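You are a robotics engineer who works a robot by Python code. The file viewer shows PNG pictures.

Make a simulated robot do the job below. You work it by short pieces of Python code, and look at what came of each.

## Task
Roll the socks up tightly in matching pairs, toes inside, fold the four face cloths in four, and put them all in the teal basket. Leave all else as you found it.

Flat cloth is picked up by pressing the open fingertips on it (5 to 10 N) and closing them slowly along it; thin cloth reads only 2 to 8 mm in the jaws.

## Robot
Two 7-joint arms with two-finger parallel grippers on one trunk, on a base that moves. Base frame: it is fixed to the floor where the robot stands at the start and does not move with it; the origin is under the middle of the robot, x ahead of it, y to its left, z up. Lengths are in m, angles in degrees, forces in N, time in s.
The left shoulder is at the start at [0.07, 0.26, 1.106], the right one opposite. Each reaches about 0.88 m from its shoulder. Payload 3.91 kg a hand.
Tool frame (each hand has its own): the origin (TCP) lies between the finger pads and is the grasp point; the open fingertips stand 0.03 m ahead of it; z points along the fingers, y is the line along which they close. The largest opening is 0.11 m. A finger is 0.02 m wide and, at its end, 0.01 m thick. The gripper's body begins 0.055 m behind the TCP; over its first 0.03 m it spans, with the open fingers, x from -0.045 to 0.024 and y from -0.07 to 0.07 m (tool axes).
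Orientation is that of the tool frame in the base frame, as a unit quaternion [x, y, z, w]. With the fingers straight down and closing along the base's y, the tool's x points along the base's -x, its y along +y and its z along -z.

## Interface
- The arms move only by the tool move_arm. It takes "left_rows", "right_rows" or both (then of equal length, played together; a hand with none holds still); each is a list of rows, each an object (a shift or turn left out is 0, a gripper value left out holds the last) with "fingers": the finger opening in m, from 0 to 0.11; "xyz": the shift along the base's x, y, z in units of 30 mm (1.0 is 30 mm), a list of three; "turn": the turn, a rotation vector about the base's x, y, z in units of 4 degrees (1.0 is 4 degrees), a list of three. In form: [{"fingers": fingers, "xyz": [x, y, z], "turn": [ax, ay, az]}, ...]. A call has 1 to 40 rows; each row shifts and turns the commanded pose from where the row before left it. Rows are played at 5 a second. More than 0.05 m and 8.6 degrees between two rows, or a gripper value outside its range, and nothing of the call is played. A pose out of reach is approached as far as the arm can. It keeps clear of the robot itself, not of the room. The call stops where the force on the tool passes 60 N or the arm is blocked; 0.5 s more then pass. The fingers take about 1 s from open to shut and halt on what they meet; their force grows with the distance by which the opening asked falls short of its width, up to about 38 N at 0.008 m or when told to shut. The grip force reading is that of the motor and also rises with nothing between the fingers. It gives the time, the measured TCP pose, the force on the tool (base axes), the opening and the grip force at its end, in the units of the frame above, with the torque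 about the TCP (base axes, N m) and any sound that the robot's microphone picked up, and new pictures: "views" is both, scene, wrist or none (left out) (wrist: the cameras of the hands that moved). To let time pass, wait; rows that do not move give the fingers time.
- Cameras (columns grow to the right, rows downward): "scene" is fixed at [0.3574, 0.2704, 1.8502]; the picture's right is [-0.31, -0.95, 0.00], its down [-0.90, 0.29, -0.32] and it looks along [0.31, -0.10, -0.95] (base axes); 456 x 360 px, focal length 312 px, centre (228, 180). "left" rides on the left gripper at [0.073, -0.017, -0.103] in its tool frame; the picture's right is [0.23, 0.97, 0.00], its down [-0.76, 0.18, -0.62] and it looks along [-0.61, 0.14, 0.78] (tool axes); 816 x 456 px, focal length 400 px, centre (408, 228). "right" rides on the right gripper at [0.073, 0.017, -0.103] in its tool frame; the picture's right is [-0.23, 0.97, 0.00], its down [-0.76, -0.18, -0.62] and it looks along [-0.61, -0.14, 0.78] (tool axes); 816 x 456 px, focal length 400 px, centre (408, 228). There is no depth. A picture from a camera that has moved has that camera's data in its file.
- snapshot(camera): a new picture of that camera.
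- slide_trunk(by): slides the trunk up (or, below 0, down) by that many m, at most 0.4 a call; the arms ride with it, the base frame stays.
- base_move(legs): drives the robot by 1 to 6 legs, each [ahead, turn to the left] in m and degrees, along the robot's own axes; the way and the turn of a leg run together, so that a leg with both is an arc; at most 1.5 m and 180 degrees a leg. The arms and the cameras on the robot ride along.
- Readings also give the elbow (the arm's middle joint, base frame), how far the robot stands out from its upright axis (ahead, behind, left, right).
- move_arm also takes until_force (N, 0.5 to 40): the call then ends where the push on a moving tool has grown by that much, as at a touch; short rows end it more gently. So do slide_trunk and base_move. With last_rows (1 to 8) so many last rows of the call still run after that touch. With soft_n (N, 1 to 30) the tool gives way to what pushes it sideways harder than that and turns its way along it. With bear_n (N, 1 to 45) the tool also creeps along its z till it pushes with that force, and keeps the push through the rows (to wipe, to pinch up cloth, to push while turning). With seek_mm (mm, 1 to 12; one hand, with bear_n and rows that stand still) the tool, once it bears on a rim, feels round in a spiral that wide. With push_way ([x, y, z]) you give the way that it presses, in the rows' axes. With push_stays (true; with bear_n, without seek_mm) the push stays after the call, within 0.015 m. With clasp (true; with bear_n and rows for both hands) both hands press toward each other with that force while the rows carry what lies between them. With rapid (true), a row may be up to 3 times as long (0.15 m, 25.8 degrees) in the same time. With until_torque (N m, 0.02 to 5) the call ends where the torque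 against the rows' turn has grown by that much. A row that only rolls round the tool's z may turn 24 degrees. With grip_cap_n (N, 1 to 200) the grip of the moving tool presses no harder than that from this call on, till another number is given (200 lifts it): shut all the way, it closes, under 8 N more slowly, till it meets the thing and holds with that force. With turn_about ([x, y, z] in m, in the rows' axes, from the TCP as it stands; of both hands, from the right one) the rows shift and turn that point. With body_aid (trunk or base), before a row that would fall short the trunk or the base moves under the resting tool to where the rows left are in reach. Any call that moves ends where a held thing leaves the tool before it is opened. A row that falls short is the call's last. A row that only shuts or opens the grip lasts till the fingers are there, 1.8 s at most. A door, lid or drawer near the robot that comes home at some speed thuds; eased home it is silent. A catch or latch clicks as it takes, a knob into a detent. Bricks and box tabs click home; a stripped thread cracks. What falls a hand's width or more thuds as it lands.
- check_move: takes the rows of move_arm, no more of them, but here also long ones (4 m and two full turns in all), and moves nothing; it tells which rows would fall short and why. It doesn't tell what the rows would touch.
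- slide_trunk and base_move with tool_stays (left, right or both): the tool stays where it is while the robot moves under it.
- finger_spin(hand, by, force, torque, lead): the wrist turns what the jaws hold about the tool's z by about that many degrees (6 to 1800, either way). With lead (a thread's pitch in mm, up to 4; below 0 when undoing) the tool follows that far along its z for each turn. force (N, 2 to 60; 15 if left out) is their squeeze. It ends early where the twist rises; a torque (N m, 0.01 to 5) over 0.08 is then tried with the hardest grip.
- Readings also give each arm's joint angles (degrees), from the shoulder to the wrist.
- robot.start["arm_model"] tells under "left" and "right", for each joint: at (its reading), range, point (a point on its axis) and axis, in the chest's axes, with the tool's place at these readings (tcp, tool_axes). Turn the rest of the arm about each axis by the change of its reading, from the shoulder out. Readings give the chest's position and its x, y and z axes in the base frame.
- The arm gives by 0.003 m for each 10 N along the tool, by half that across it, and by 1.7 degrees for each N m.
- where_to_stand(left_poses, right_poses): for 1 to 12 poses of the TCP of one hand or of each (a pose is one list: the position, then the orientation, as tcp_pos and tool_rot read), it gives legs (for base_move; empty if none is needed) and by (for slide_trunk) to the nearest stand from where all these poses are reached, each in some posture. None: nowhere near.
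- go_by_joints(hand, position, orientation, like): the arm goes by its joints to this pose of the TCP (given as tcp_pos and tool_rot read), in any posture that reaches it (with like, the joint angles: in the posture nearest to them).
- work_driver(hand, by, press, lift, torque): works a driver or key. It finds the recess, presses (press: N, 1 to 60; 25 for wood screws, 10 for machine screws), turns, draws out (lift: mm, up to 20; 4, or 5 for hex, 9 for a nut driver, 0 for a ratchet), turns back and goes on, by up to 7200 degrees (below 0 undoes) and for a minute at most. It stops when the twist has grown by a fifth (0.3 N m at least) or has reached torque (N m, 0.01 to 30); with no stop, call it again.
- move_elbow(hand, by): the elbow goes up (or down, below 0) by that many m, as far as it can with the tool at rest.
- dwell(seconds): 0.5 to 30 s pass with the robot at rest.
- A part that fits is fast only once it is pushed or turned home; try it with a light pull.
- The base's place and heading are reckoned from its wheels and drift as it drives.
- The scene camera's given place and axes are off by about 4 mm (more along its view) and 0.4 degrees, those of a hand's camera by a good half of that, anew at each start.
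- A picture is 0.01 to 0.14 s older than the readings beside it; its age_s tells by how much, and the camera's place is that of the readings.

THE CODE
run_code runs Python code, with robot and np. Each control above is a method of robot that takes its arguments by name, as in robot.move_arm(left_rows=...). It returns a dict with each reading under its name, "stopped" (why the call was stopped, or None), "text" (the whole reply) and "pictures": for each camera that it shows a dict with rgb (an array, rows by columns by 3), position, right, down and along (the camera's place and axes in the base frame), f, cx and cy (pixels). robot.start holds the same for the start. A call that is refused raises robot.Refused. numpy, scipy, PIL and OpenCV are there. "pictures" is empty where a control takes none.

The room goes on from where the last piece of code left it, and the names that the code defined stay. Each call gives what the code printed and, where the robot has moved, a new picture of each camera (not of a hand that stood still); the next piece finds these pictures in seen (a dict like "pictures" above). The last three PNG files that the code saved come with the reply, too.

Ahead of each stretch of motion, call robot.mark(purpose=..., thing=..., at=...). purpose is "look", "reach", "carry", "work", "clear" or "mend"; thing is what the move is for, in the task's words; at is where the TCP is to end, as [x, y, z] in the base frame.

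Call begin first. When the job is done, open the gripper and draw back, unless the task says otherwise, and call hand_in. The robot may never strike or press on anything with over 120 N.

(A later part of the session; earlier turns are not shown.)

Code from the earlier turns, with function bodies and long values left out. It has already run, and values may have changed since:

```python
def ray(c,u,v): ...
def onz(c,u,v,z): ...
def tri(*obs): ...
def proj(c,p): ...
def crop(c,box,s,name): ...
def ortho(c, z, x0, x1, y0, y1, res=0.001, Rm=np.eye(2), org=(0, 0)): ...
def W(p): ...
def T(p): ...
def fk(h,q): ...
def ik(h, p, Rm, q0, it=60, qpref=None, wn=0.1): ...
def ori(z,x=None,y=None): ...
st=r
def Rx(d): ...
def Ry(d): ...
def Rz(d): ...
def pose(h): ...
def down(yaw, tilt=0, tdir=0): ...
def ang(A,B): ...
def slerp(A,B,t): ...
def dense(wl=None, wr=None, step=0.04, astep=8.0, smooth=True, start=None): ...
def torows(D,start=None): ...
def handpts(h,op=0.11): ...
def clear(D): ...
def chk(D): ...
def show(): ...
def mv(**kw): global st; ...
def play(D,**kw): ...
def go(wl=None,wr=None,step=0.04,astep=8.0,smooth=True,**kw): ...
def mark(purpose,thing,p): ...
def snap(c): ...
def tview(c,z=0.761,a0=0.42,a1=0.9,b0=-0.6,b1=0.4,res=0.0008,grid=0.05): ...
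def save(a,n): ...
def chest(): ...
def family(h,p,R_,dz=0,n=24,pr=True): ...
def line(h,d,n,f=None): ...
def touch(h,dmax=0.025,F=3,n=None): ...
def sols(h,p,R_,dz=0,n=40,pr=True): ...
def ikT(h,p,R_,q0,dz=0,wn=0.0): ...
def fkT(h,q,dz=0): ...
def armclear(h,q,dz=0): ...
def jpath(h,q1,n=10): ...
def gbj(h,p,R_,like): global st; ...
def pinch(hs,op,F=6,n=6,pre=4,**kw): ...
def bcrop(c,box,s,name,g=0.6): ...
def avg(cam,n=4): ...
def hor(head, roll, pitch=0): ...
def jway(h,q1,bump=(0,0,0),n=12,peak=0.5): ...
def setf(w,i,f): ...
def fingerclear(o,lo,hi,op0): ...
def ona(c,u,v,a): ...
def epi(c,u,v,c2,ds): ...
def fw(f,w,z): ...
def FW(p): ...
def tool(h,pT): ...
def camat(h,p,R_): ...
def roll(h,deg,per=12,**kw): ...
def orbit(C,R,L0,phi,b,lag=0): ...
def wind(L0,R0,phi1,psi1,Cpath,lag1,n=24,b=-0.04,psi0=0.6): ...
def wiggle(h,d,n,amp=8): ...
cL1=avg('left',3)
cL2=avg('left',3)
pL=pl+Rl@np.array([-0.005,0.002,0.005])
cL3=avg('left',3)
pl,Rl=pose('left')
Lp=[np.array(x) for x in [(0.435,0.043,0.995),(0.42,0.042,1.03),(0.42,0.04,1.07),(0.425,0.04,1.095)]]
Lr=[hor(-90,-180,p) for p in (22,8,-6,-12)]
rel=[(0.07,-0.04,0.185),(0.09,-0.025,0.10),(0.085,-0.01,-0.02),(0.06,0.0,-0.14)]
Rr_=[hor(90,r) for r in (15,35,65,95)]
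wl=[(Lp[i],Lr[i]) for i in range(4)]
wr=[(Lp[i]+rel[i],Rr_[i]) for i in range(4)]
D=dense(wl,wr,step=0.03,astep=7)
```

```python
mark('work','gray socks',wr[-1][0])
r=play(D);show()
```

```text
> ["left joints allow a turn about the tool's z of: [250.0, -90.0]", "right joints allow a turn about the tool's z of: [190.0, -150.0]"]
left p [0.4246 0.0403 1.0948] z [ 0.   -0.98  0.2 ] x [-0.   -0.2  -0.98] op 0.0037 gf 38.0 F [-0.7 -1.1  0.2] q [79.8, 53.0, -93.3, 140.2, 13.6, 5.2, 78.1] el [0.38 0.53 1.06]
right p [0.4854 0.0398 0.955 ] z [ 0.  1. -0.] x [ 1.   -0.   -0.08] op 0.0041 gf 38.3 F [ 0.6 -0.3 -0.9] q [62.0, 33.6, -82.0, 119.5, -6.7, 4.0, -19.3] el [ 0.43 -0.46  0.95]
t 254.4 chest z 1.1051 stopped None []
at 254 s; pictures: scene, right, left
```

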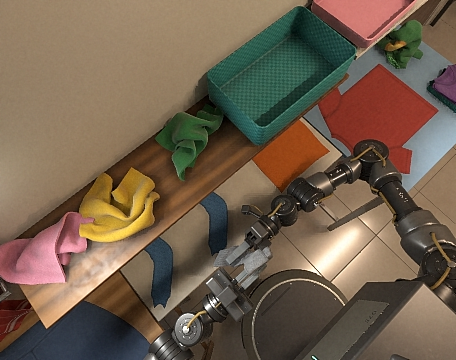

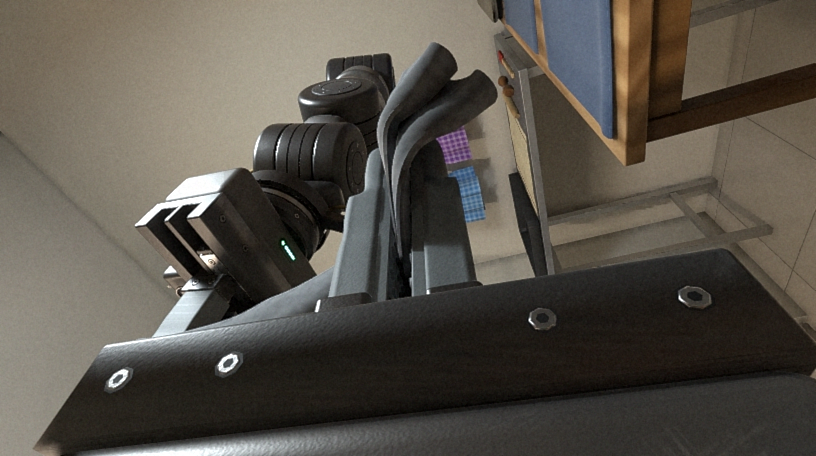

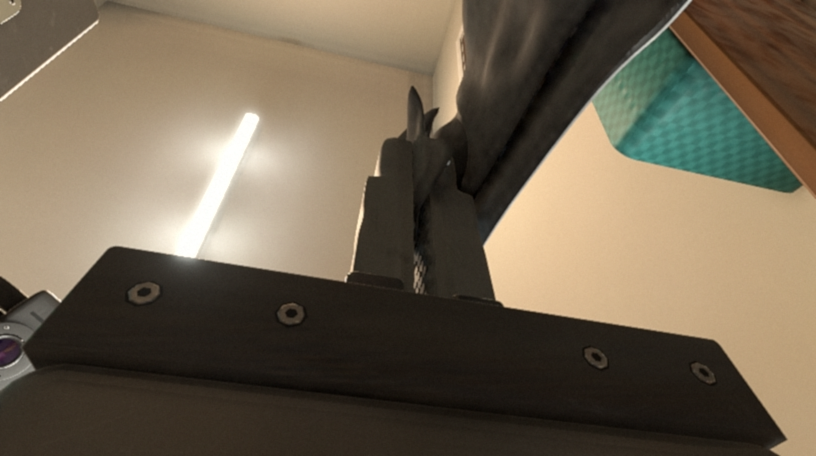

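```python
pl,Rl=pose('left');pr,Rr=pose('right')
mark('work','gray socks',(0.43,0.04,1.07))
wl=[(pl,None),(pl,None),(pl,None),((0.428,0.04,1.08),hor(-90,-120,-12)),((0.43,0.04,1.065),hor(-90,-60,-12))]
wr=[(pr,None,0.035),(pr+[0.015,-0.03,-0.015],hor(90,100),0.04),((0.495,-0.08,0.95),hor(90,90),0.05),((0.47,-0.115,1.01),hor(90,45),None),((0.45,-0.115,1.07),hor(90,0),None)]
D=dense(wl,wr,step=0.035,astep=8)
chk(D)
r=play(D);show()
cR=avg('right',3);bcrop(cR,(250,0,570,300),3.2,'r.png',0.55)
cS=avg('scene',8);bcrop(cS,(205,225,295,305),12,'s.png',0.8)
```

```text
rows 20 clear {} | every row is in reach
  > ["left joints allow a turn about the tool's z of: [120.0, -220.0]", "right joints allow a turn about the tool's z of: [260.0, -70.0]"]
left p [0.4297 0.0395 1.065 ] z [-0.   -0.98  0.2 ] x [0.87 0.1  0.49] op 0.0037 gf 37.6 F [-0.8 -1.1  0.7] q [73.6, 52.5, -91.9, 137.8, 12.3, 8.5, -46.5] el [0.37 0.53 1.03]
right p [ 0.4496 -0.1149  1.0701] z [-0.  1.  0.] x [-0. -0.  1.] op 0.0503 gf 0.2 F [ 0.7 -0.2 -1.4] q [71.6, 61.5, -73.7, 135.6, -7.8, 16.7, -96.5] el [ 0.33 -0.59  1.05]
t 259.3 chest z 1.1068 stopped None []
at 261 s; pictures: scene, right, left, r.png, s.png
```

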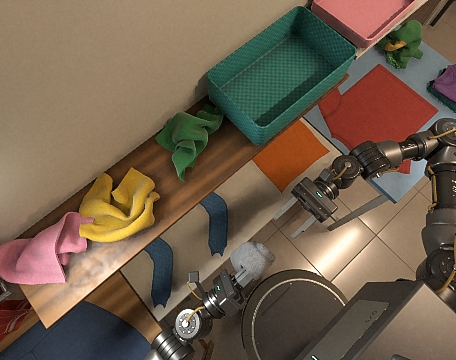

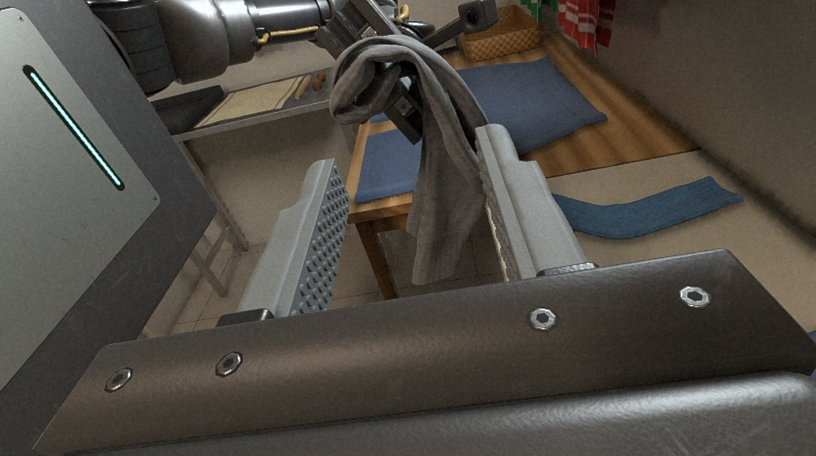

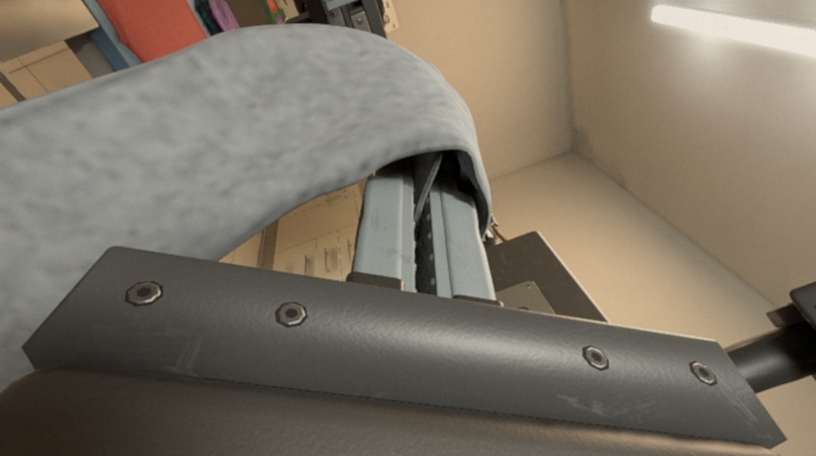

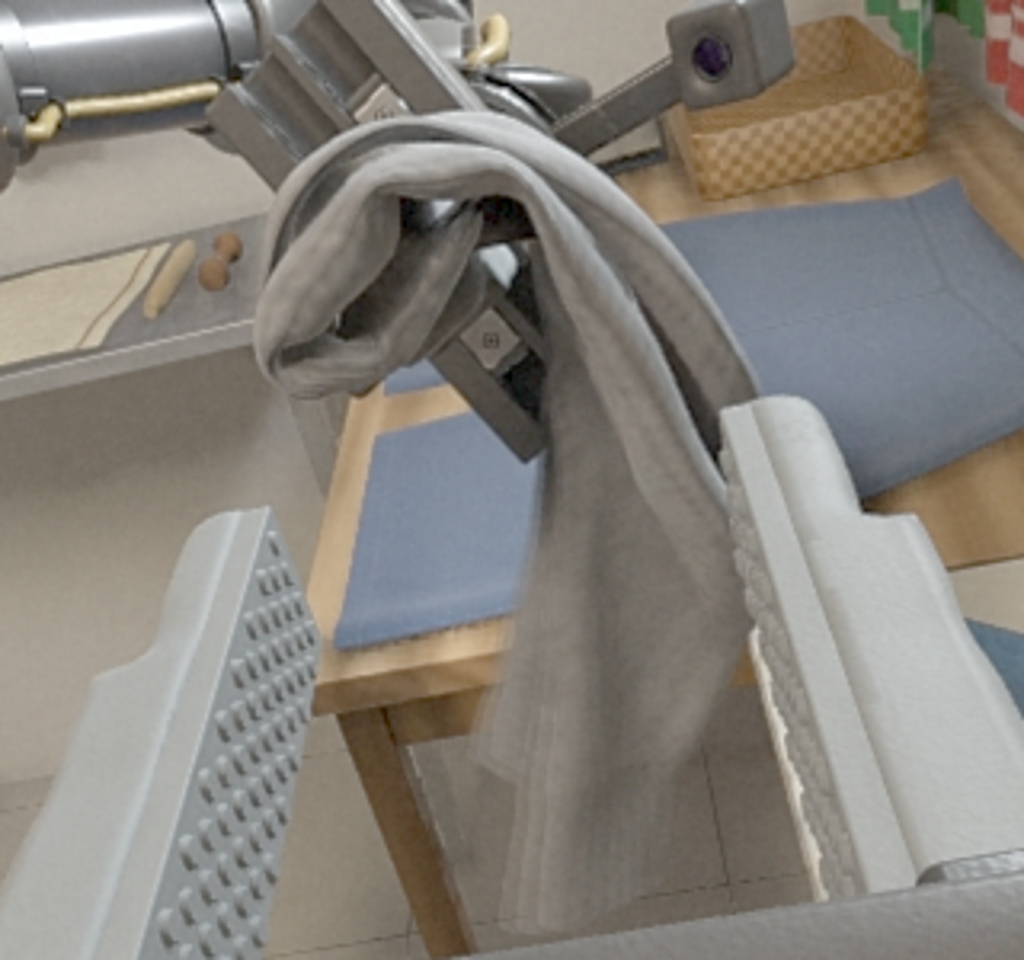

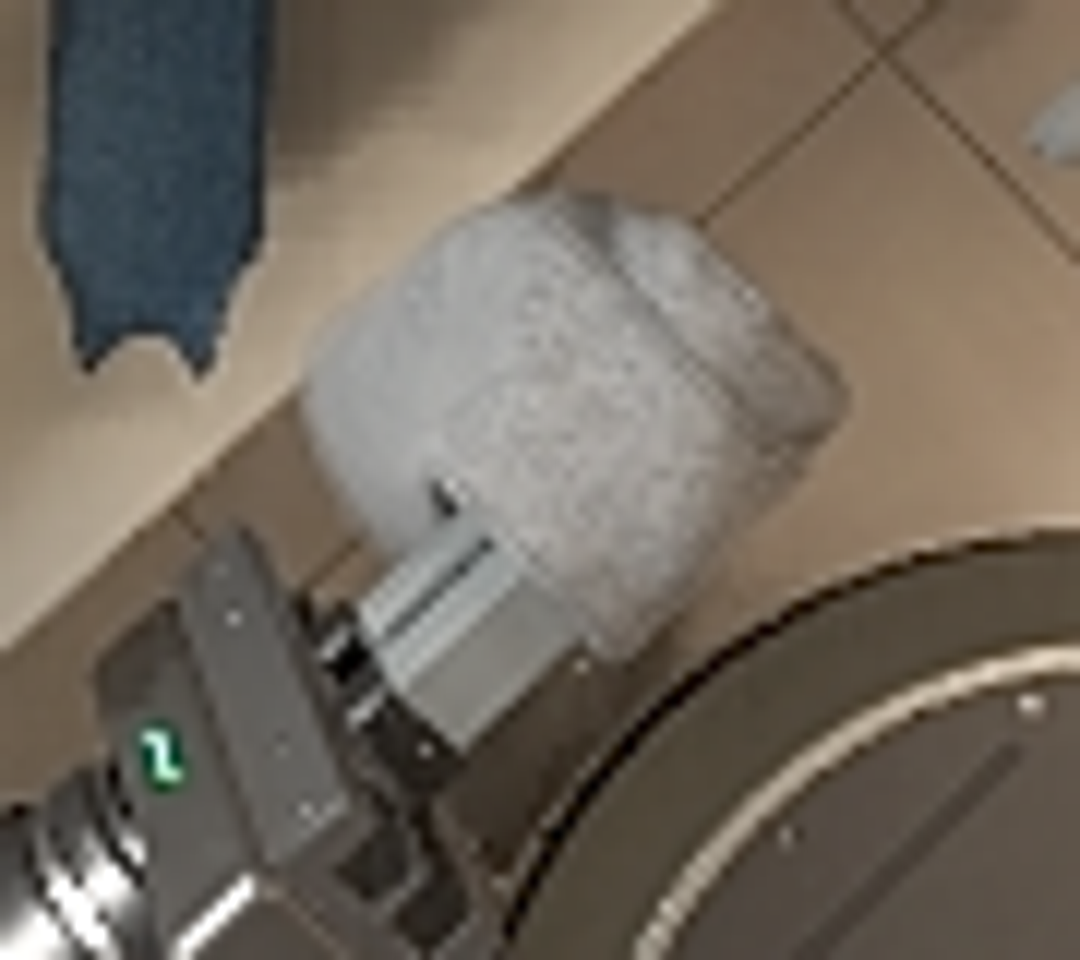

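```python
import time
time.sleep(1.0)
cR=snap('right');cL=snap('left');cS=avg('scene',4)
bcrop(cR,(300,20,540,320),3.4,'r.png',0.55)
save(tview(cS,1.085,0.36,0.54,-0.08,0.14,0.00025,0.02),'s.png')
bcrop(cL,(0,0,816,456),1.5,'l.png',0.7)
```

```text
at 263 s; pictures: r.png, s.png, l.png
```

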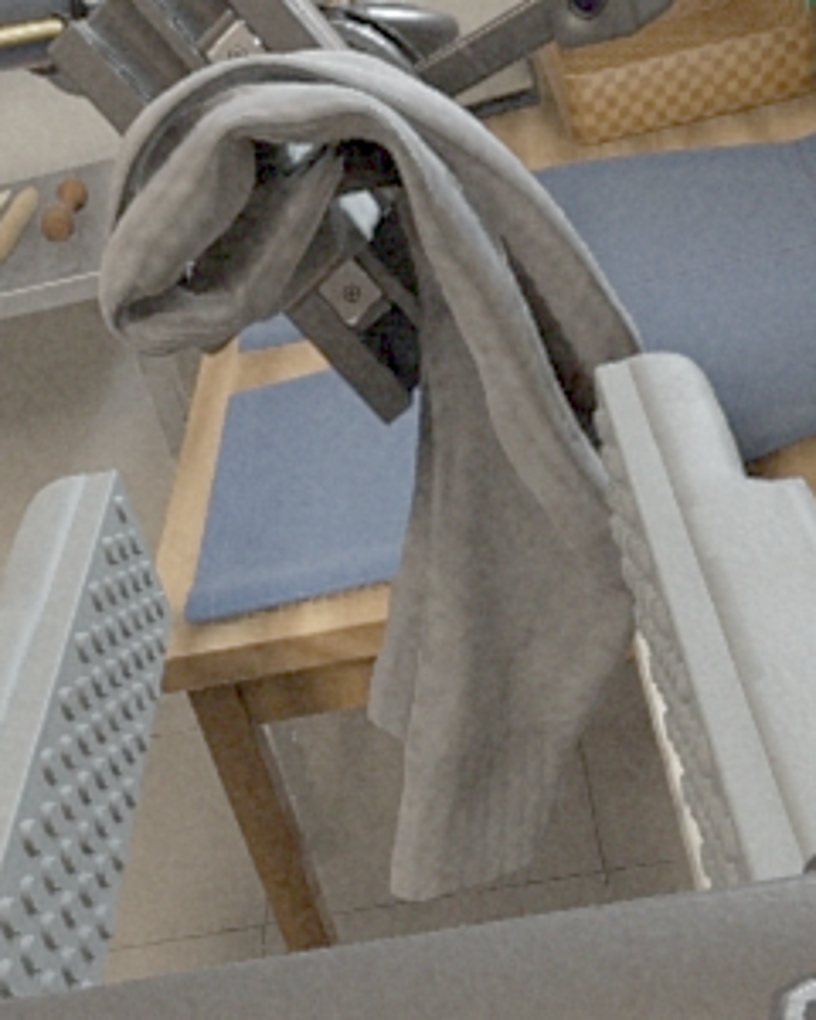

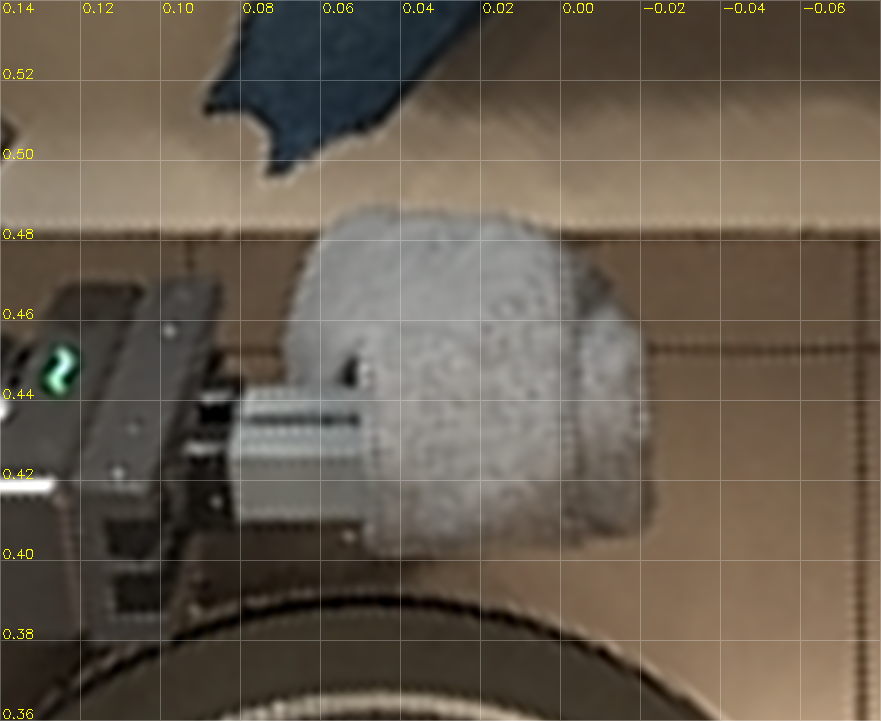

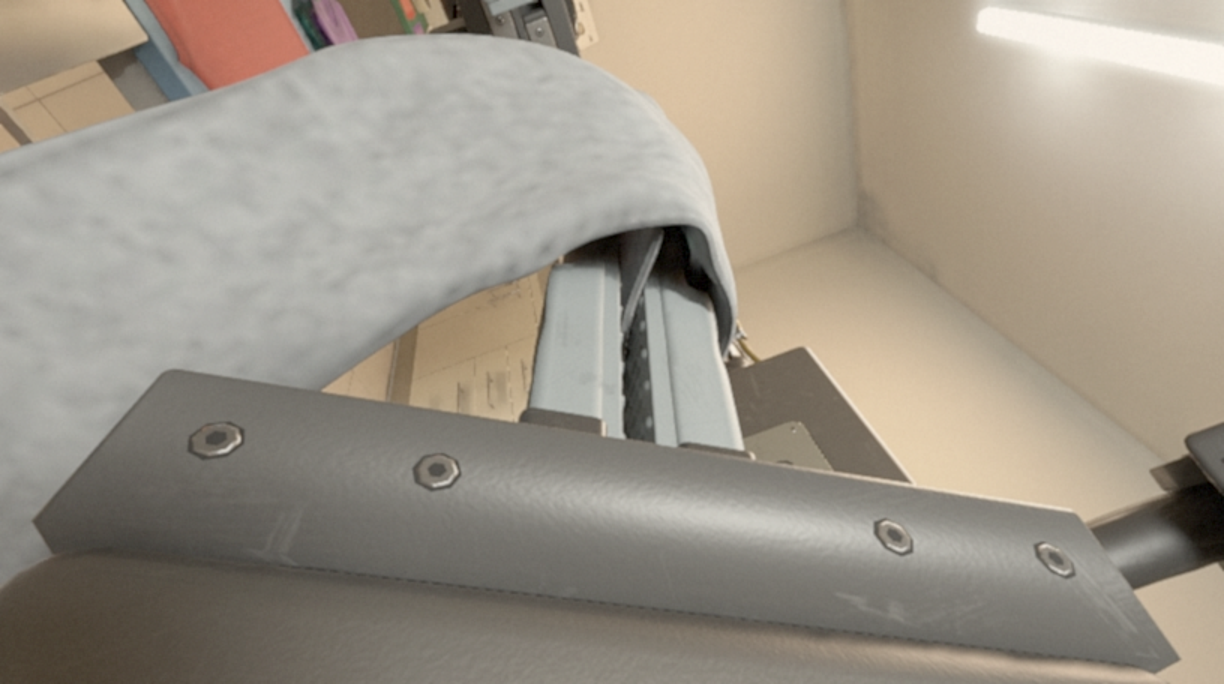

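```python
def onb(c,u,v,b):
    o,d=ray(c,u,v);o=T(o);d=T(d);return o+d*(b-o[1])/d[1]
for n,uv in [('in instep',(416.2,283.2)),('in heel',(456.5,273.5)),('out instep',(409.4,232.4)),('edge',(470,235)),('heel',(487,200)),('heel2',(488,125))]:
    print(n,[onb(cR,*uv,b).round(3) for b in (-0.02,0,0.02,0.04,0.06)])
```

```text
in instep [array([ 0.425, -0.02 ,  0.94 ]), array([0.421, 0.   , 0.92 ]), array([0.417, 0.02 , 0.9  ]), array([0.413, 0.04 , 0.879]), array([0.409, 0.06 , 0.859])]
in heel [array([ 0.454, -0.02 ,  0.944]), array([0.453, 0.   , 0.924]), array([0.452, 0.02 , 0.903]), array([0.451, 0.04 , 0.883]), array([0.45 , 0.06 , 0.863])]
out instep [array([ 0.43 , -0.02 ,  0.987]), array([0.427, 0.   , 0.971]), array([0.423, 0.02 , 0.955]), array([0.42 , 0.04 , 0.939]), array([0.416, 0.06 , 0.924])]
edge [array([ 0.468, -0.02 ,  0.976]), array([0.468, 0.   , 0.959]), array([0.468, 0.02 , 0.942]), array([0.469, 0.04 , 0.925]), array([0.469, 0.06 , 0.909])]
heel [array([ 0.481, -0.02 ,  1.001]), array([0.483, 0.   , 0.986]), array([0.485, 0.02 , 0.972]), array([0.486, 0.04 , 0.958]), array([0.488, 0.06 , 0.943])]
heel2 [array([ 0.487, -0.02 ,  1.048]), array([0.489, 0.   , 1.039]), array([0.491, 0.02 , 1.029]), array([0.493, 0.04 , 1.019]), array([0.495, 0.06 , 1.01 ])]
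at 263 s; pictures: none, as the robot has not moved
```

```python
cR1=cR
pR=np.array([0.445,-0.085,0.945])
mark('reach','gray socks cuffs',pR)
D=dense(None,[((0.447,-0.11,1.0),None,0.08),(pR,None,0.09)],step=0.035);chk(D)
r=play(D);show()
cR2=snap('right');bcrop(cR2,(260,0,580,300),3.4,'r.png',0.55)
```

```text
rows 4 clear {} | every row is in reach
  > ["right joints allow a turn about the tool's z of: [290.0, -50.0]"]
left p [0.4295 0.0396 1.0651] z [-0.   -0.98  0.2 ] x [0.87 0.1  0.49] op 0.0037 gf 37.8 F [-1.1 -1.   1.1] q [73.8, 52.6, -91.9, 137.8, 12.3, 8.4, -46.3] el [0.37 0.53 1.03]
right p [ 0.4451 -0.0847  0.9449] z [-0.  1.  0.] x [-0. -0.  1.] op 0.0901 gf 0.1 F [ 0.2 -0.4 -1.4] q [57.6, 55.0, -82.5, 129.6, -4.2, 15.7, -117.5] el [ 0.34 -0.56  0.98]
t 263.9 chest z 1.1058 stopped None []
at 264 s; pictures: scene, right, r.png
```

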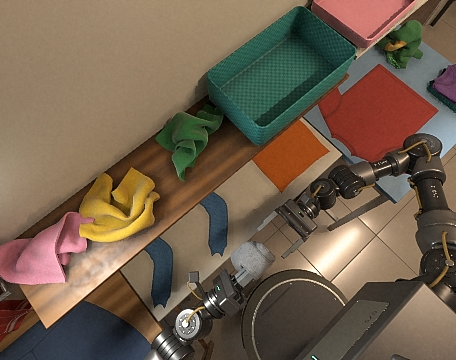

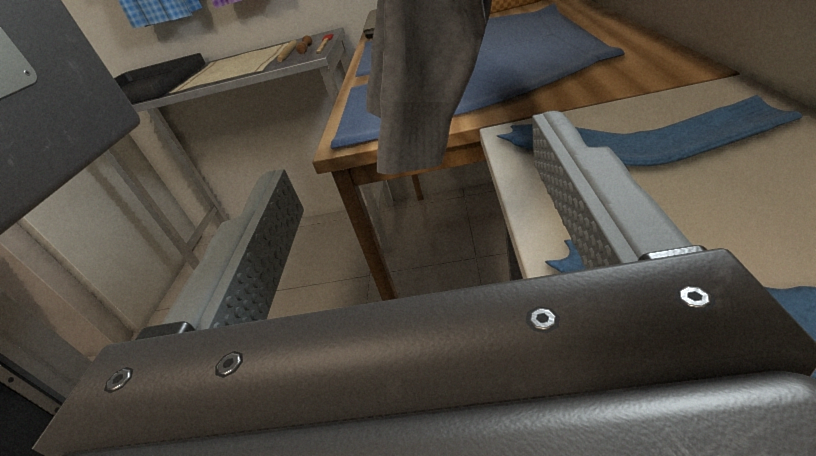

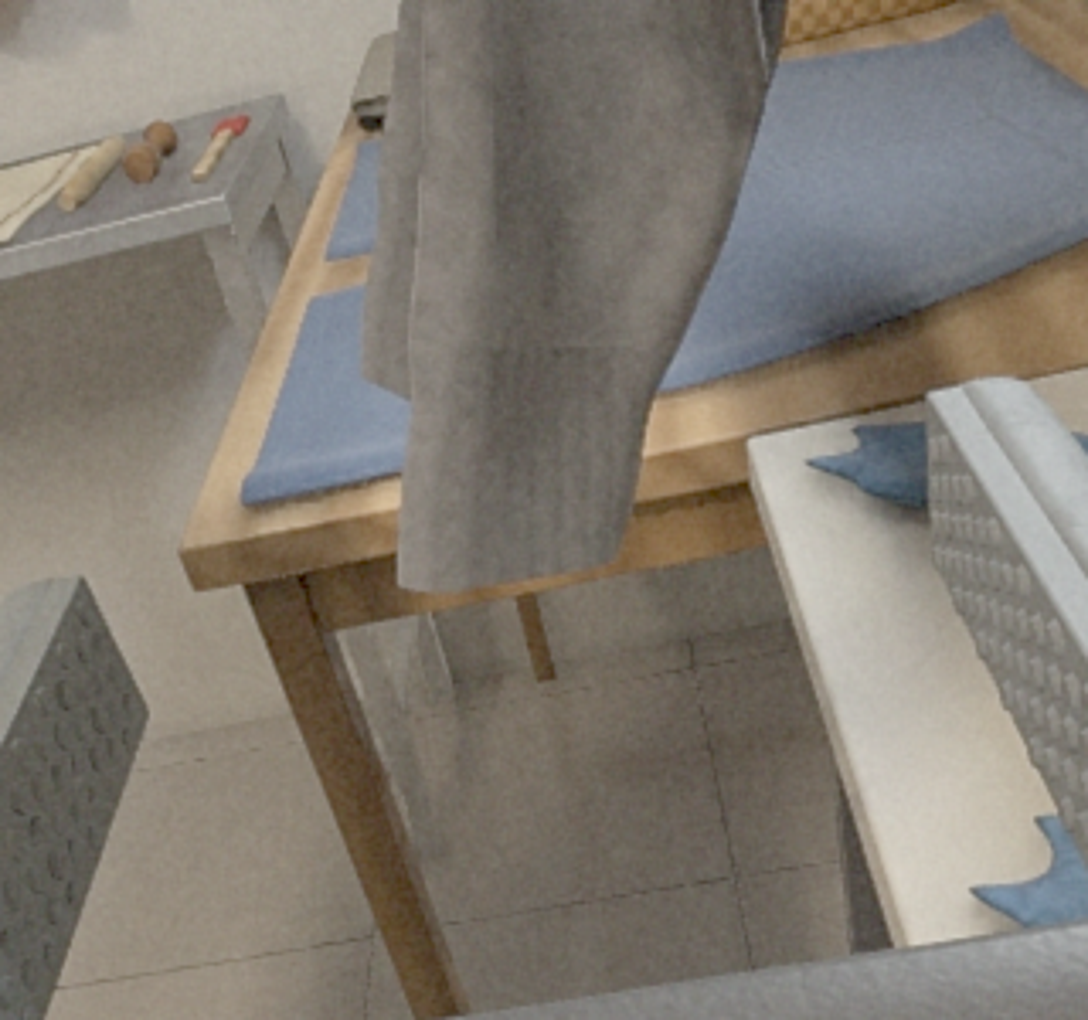

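```python
f=lambda x,y:(260+x/3.4,y/3.4)
for n,u1,u2 in [('in instep',(416.2,283.2),f(400,585)),('in heel',(456.5,273.5),f(617,560)),('out instep',(409.4,232.4),f(365,377))]:
    p,e=tri((cR1,*u1),(cR2,*u2));print(n,T(p).round(4),e)
```

```text
in instep [0.418  0.0118 0.9079] [0.0004, 0.0004]
in heel [0.4525 0.0283 0.8951] [0.001, 0.001]
out instep [0.416  0.0526 0.9292] [0.0017, 0.0017]
at 264 s; pictures: none, as the robot has not moved
```

```python
mark('work','gray socks',(0.435,0.04,1.045))
wl=[((0.432,0.04,1.058),hor(-90,-20,0)),((0.435,0.04,1.045),hor(-90,62,4))]
D=dense(wl,None,step=0.035,astep=8);chk(D)
r=play(D);show()
time.sleep(1.5)
cR3=snap('right');bcrop(cR3,(260,0,580,300),3.4,'r.png',0.55)
cS=avg('scene',4);save(tview(cS,1.065,0.36,0.54,-0.08,0.14,0.00025,0.02),'s.png')
```

```text
rows 16 clear {} | every row is in reach
  > ["left joints allow a turn about the tool's z of: [10.0, -330.0]"]
left p [0.4354 0.0401 1.0453] z [-0.01 -1.   -0.07] x [-0.88 -0.03  0.47] op 0.0034 gf 38.1 F [-0.6 -1.4  0.4] q [81.6, 53.6, -88.9, 138.0, -4.9, 5.4, -160.0] el [0.38 0.53 1.07]
right p [ 0.4452 -0.085   0.9454] z [-0.  1.  0.] x [-0. -0.  1.] op 0.0901 gf 0.2 F [ 0.7 -0.4 -1.3] q [57.7, 55.0, -82.5, 129.6, -4.3, 15.6, -117.3] el [ 0.34 -0.56  0.98]
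t 267.7 chest z 1.1058 stopped None []
at 268 s; pictures: scene, left, r.png, s.png
```

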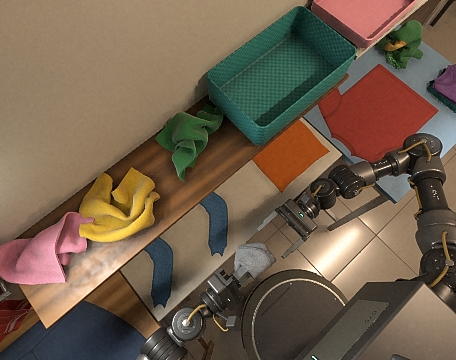

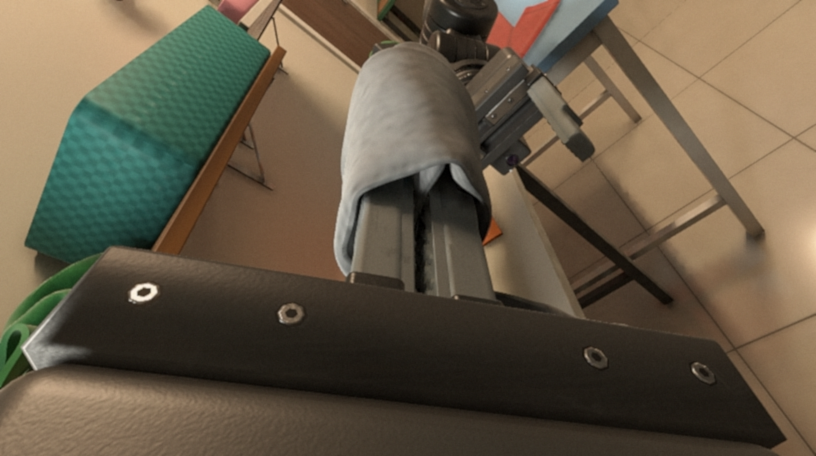

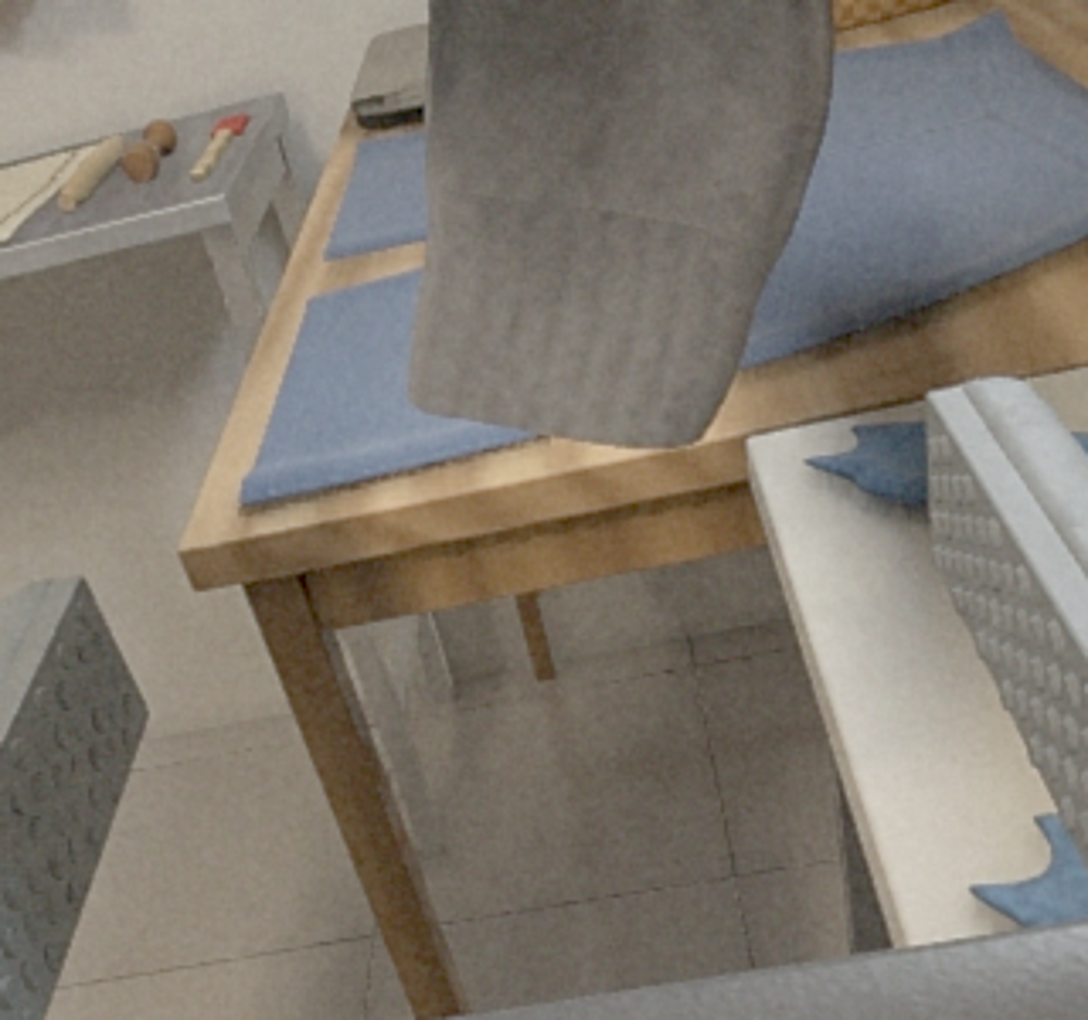

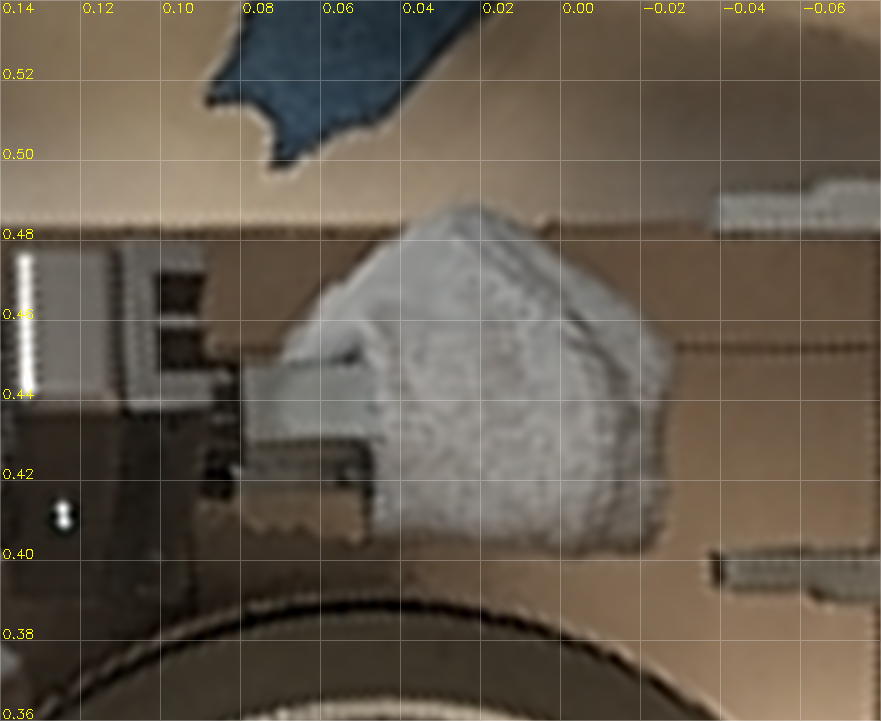

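```python
for n,uv in [('cuff instep',f(412,403)),('cuff heel',f(700,440)),('rib instep',f(428,190)),('rib heel',f(785,235)),('top instep',f(428,5)),('top heel',f(832,20))]:
    print(n,[onb(cR3,*uv,b).round(3) for b in (0,0.02,0.04,0.06,0.08)])
cL4=avg('left',3);bcrop(cL4,(300,20,600,330),3.2,'l.png',0.55)
```

```text
cuff instep [array([0.43 , 0.   , 0.943]), array([0.427, 0.02 , 0.935]), array([0.424, 0.04 , 0.927]), array([0.42 , 0.06 , 0.919]), array([0.417, 0.08 , 0.912])]
cuff heel [array([0.47 , 0.   , 0.928]), array([0.471, 0.02 , 0.919]), array([0.472, 0.04 , 0.909]), array([0.473, 0.06 , 0.9  ]), array([0.474, 0.08 , 0.89 ])]
rib instep [array([0.44 , 0.   , 0.971]), array([0.438, 0.02 , 0.966]), array([0.436, 0.04 , 0.961]), array([0.433, 0.06 , 0.956]), array([0.431, 0.08 , 0.951])]
rib heel [array([0.485, 0.   , 0.955]), array([0.488, 0.02 , 0.948]), array([0.49 , 0.04 , 0.942]), array([0.493, 0.06 , 0.935]), array([0.496, 0.08 , 0.928])]
top instep [array([0.446, 0.   , 0.992]), array([0.444, 0.02 , 0.989]), array([0.442, 0.04 , 0.987]), array([0.441, 0.06 , 0.984]), array([0.439, 0.08 , 0.981])]
top heel [array([0.493, 0.   , 0.979]), array([0.497, 0.02 , 0.975]), array([0.5  , 0.04 , 0.971]), array([0.504, 0.06 , 0.967]), array([0.507, 0.08 , 0.963])]
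at 268 s; pictures: l.png
```

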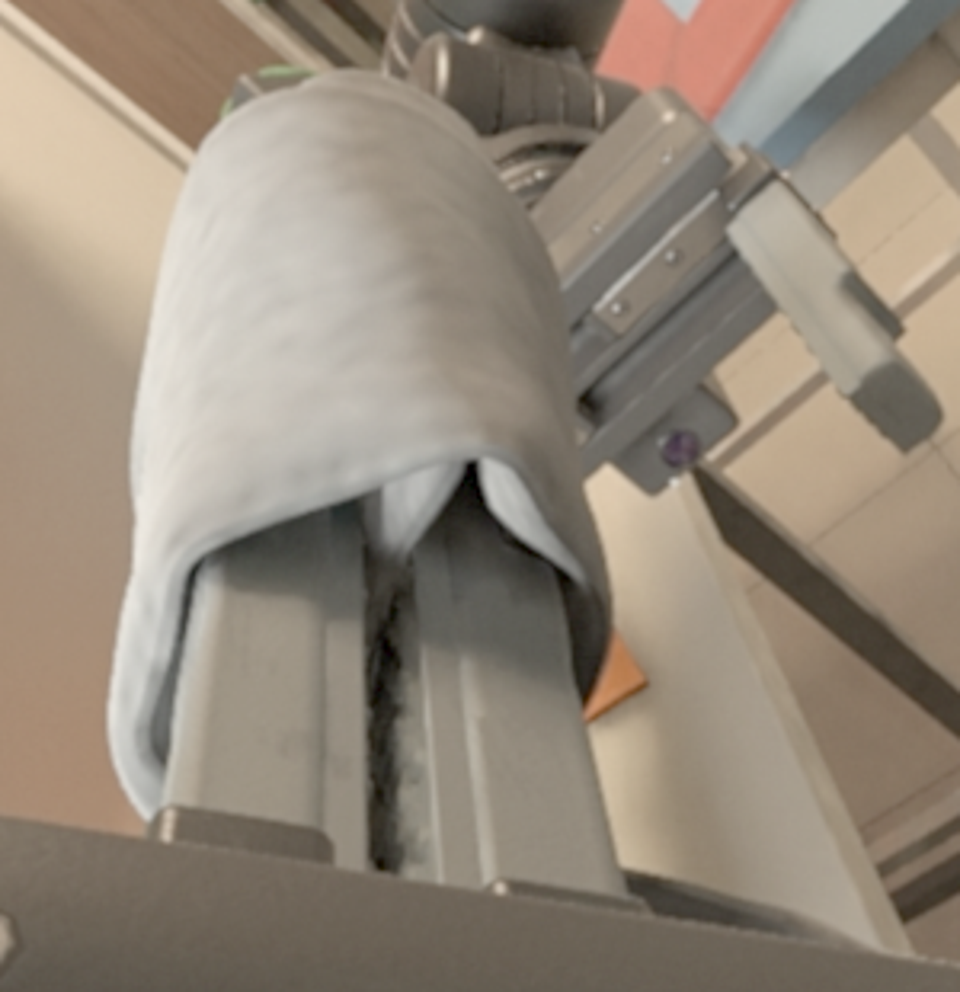

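```python
Rg=hor(122,0);zd=Rg[:,2];pR=np.array([0.466,0.042,0.968])
D=dense(None,[(pR-0.105*zd+[-0.006,0,-0.008],Rg,0.065),(pR-0.05*zd,Rg,0.062),(pR,Rg,0.06)],step=0.03);chk(D)
q=st['right_joint angles']
for p_,R_,_ in D['right']:
    q,e,er=ikT('right',p_,R_,q);print(q.round(0),round(e,4),armclear('right',q))
```

```text
rows 8 clear {} | every row is in reach
[  62.   51.  -82.  123.   -8.   25. -115.] 0.0 {'table': 0.127, 'shelf': 0.124, 'wall': 0.302, 'wood': 0.425, 'blue': 0.152}
[  65.   47.  -83.  115.  -12.   36. -114.] 0.0 {'table': 0.13, 'shelf': 0.092, 'wall': 0.261, 'wood': 0.42, 'blue': 0.159}
[  69.   42.  -84.  107.  -15.   46. -115.] 0.0 {'table': 0.133, 'shelf': 0.062, 'wall': 0.222, 'wood': 0.415, 'blue': 0.169}
[  72.   36.  -85.   99.  -19.   55. -117.] 0.0 {'table': 0.137, 'shelf': 0.041, 'wall': 0.188, 'wood': 0.408, 'blue': 0.185}
[  73.   33.  -86.   97.  -19.   56. -117.] 0.0 {'table': 0.141, 'shelf': 0.035, 'wall': 0.182, 'wood': 0.394, 'blue': 0.192}
[  73.   31.  -85.   98.  -19.   52. -115.] 0.0 {'table': 0.144, 'shelf': 0.039, 'wall': 0.193, 'wood': 0.376, 'blue': 0.192}
[  72.   28.  -85.  100.  -18.   48. -114.] 0.0 {'table': 0.146, 'shelf': 0.048, 'wall': 0.207, 'wood': 0.357, 'blue': 0.193}
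[  71.   26.  -85.  102.  -18.   44. -114.] 0.0 {'table': 0.146, 'shelf': 0.06, 'wall': 0.221, 'wood': 0.338, 'blue': 0.194}
at 268 s; pictures: scene
```

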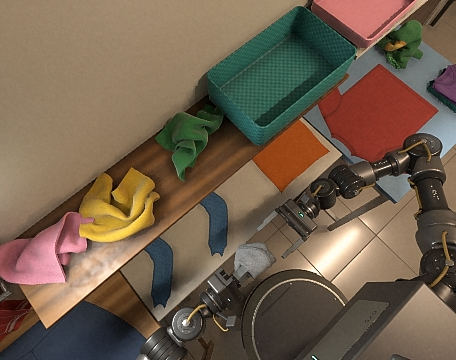

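```python
mark('reach','gray socks cuffs',pR)
r=play(D);show()
cR4=avg('right',2);bcrop(cR4,(200,0,620,320),2.8,'r.png',0.5)
cS=avg('scene',4);save(tview(cS,0.97,0.36,0.58,-0.08,0.14,0.00025,0.02),'s.png')
```

```text
> ["right joints allow a turn about the tool's z of: [300.0, -70.0]"]
left p [0.4356 0.0403 1.045 ] z [-0.01 -1.   -0.07] x [-0.88 -0.03  0.47] op 0.0034 gf 38.3 F [-1.  -1.4  0.2] q [81.5, 53.5, -88.9, 137.9, -4.8, 5.4, -160.1] el [0.38 0.53 1.07]
right p [0.4659 0.0425 0.9678] z [-0.54  0.84  0.  ] x [-0. -0.  1.] op 0.0592 gf 0.0 F [ 0.9 -0.4 -1.3] q [72.0, 25.8, -85.4, 101.7, -17.0, 44.6, -113.7] el [ 0.47 -0.41  1.  ]
t 270.7 chest z 1.1058 stopped None []
at 271 s; pictures: scene, right, r.png, s.png
```

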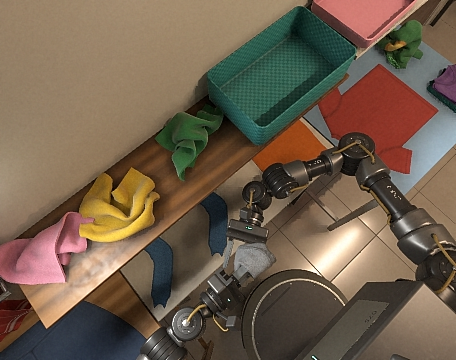

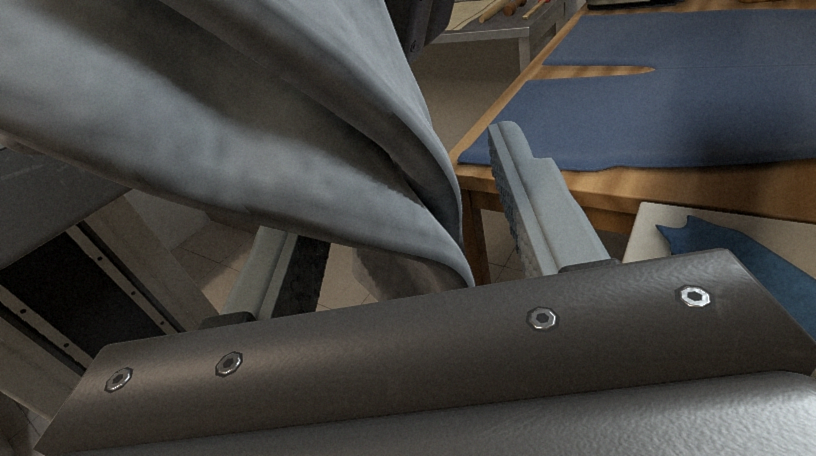

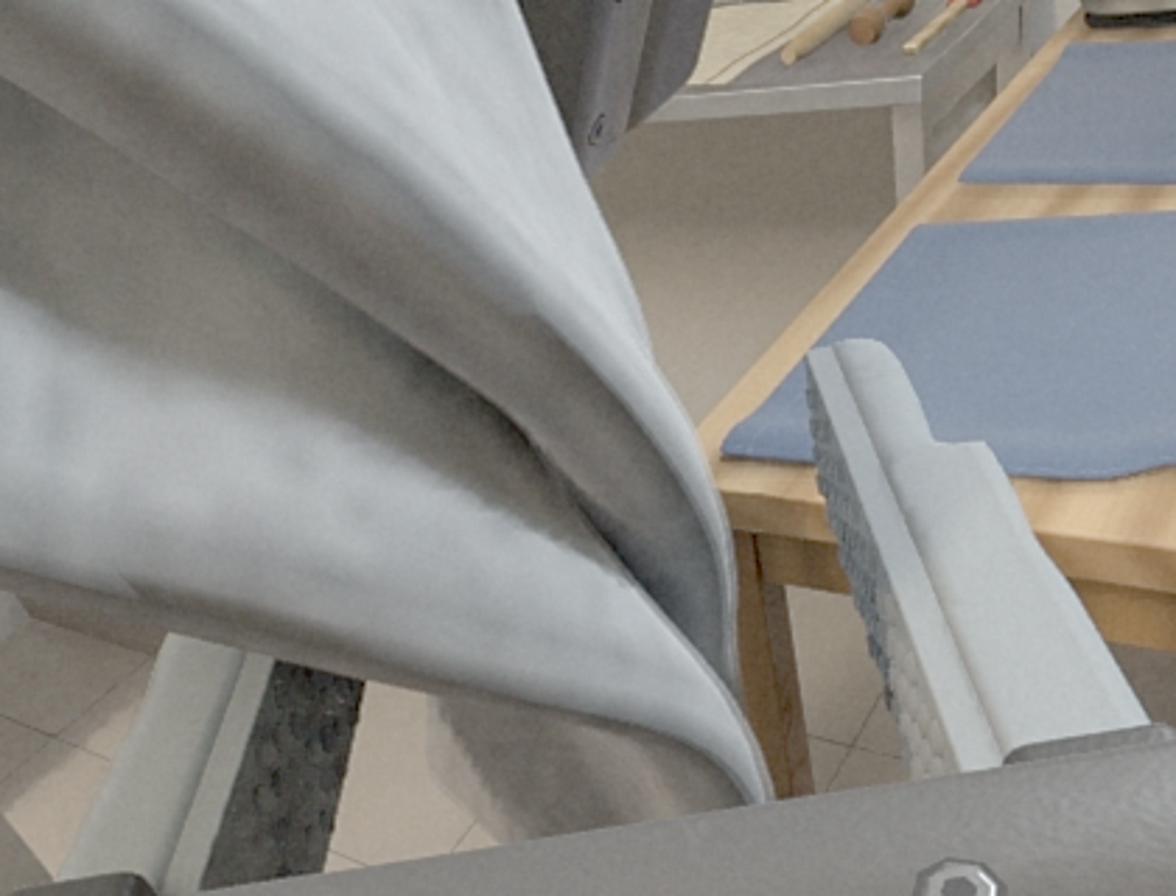

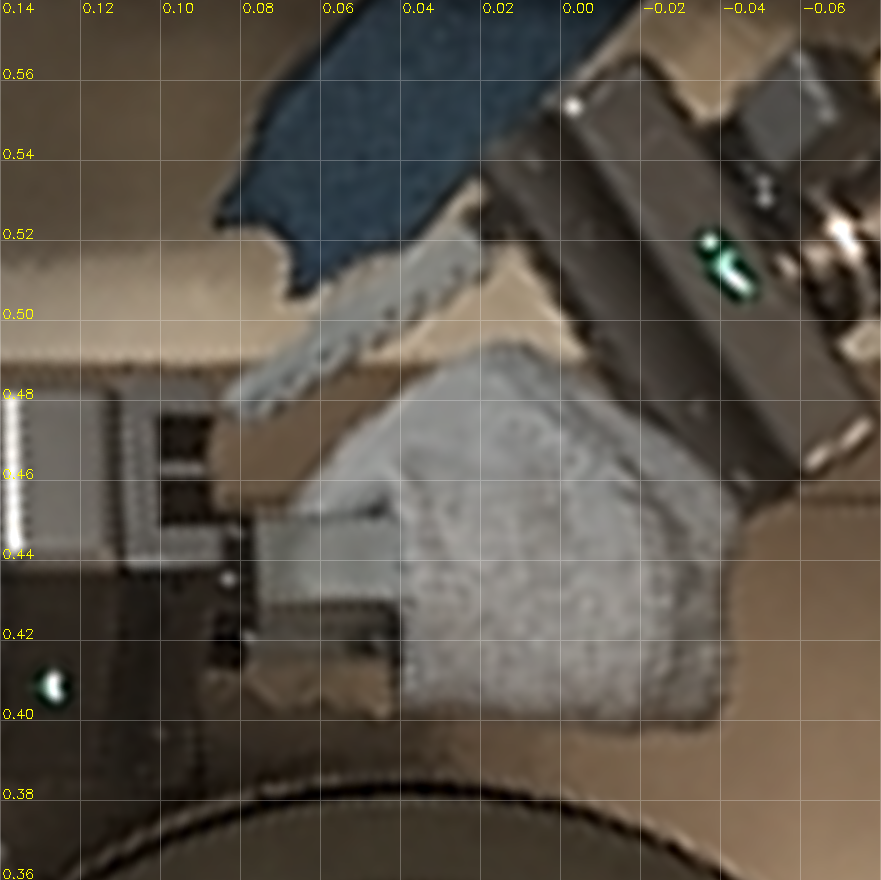

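```python
cL5=avg('left',3);bcrop(cL5,(440,150,700,360),4,'l.png',0.5)
for uv in [(500,296),(540,303),(585,320)]:
    print(uv,[ona(cL5,*uv,a).round(3) for a in (0.42,0.435,0.45)])
pr,Rr=pose('right')
for q in [(0.01,-0.03,0.03),(-0.01,-0.03,0.03),(0.01,0.03,0.03),(-0.01,0.03,0.03)]:
    print(q,((proj(cL5,W(pr+Rr@np.array(q)))-[440,150])*4).round())
```

```text
(500, 296) [array([0.42 , 0.077, 1.032]), array([0.435, 0.055, 1.006]), array([0.45 , 0.032, 0.98 ])]
(540, 303) [array([0.42 , 0.07 , 1.012]), array([0.435, 0.044, 0.978]), array([0.45 , 0.019, 0.945])]
(585, 320) [array([0.42 , 0.064, 0.984]), array([0.435, 0.036, 0.94 ]), array([0.45 , 0.008, 0.897])]
(0.01, -0.03, 0.03) [523. 619.]
(-0.01, -0.03, 0.03) [640. 698.]
(0.01, 0.03, 0.03) [ 177. 1190.]
(-0.01, 0.03, 0.03) [ 315. 1235.]
at 271 s; pictures: l.png
```

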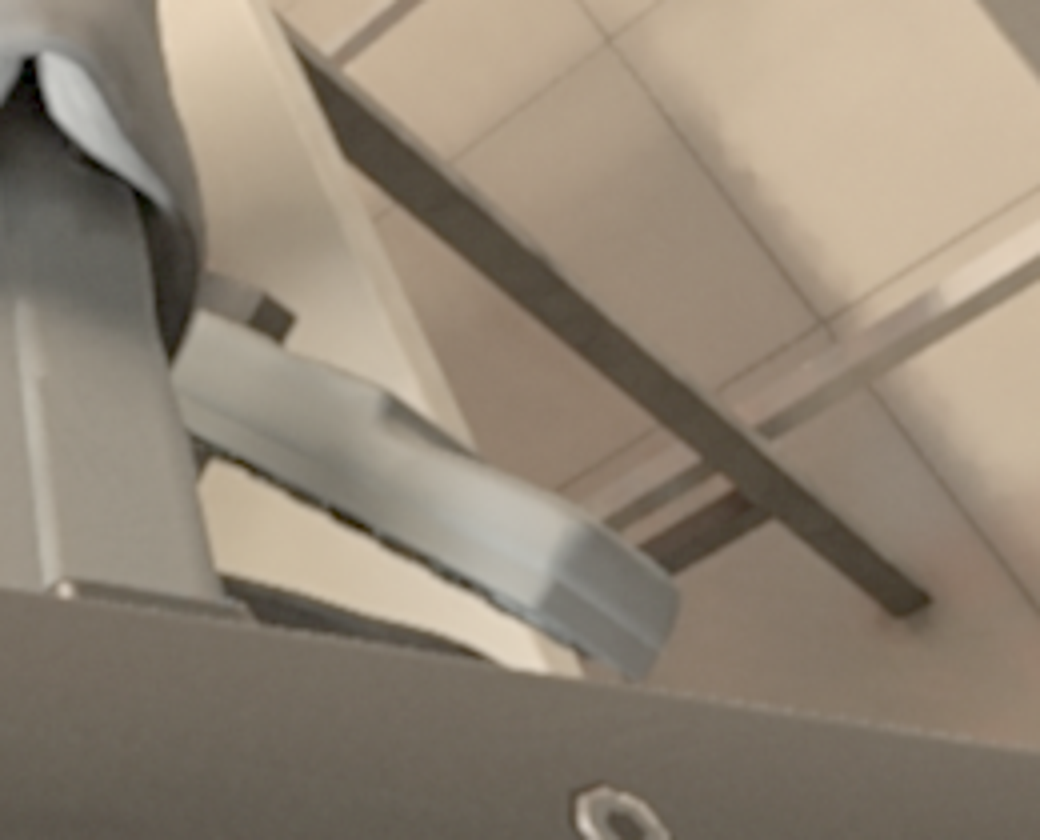

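```python
pr,Rr=pose('right');p1=pr+[0,0,0.004]
D={'right':[[p1,Rr,0.04],[p1,Rr,0.02],[p1,Rr,0.0],[p1,Rr,0.0],[p1,Rr,0.0]]}
r=play(D);show()
mark('work','gray socks',(0.461,0.022,0.966))
r=go(None,[((0.461,0.022,0.966),hor(90,0))],step=0.02,astep=7);show()
cR=avg('right',2);bcrop(cR,(200,0,620,320),2.8,'r.png',0.5)
cS=avg('scene',4);save(tview(cS,1.06,0.36,0.54,-0.08,0.14,0.00025,0.02),'s.png')
```

```text
> ["right joints allow a turn about the tool's z of: [300.0, -70.0]"]
left p [0.4357 0.0402 1.045 ] z [-0.01 -1.   -0.07] x [-0.88 -0.03  0.47] op 0.0034 gf 37.9 F [-1.1 -1.7  0.3] q [81.5, 53.5, -88.9, 137.9, -4.8, 5.4, -160.1] el [0.38 0.53 1.07]
right p [0.4663 0.042  0.972 ] z [-0.54  0.84  0.  ] x [-0. -0.  1.] op 0.0037 gf 38.4 F [ 1.4 -0.1 -1.3] q [72.3, 25.9, -85.1, 101.9, -17.0, 44.6, -113.1] el [ 0.47 -0.41  1.  ]
t 273.8 chest z 1.1058 stopped None []
  > ["right joints allow a turn about the tool's z of: [280.0, -60.0]"]
left p [0.4355 0.0399 1.045 ] z [-0.01 -1.   -0.07] x [-0.88 -0.03  0.47] op 0.0034 gf 37.6 F [-0.8 -1.9  0.3] q [81.5, 53.5, -88.9, 137.9, -4.8, 5.5, -160.1] el [0.38 0.53 1.07]
right p [0.4607 0.0214 0.9663] z [ 0.01  1.   -0.  ] x [0. 0. 1.] op 0.0037 gf 38.2 F [ 0.8  0.1 -1. ] q [61.1, 37.1, -81.0, 125.9, -7.1, 1.1, -113.4] el [ 0.41 -0.48  0.95]
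t 275.2 chest z 1.1058 stopped None []
at 276 s; pictures: scene, right, r.png, s.png
```

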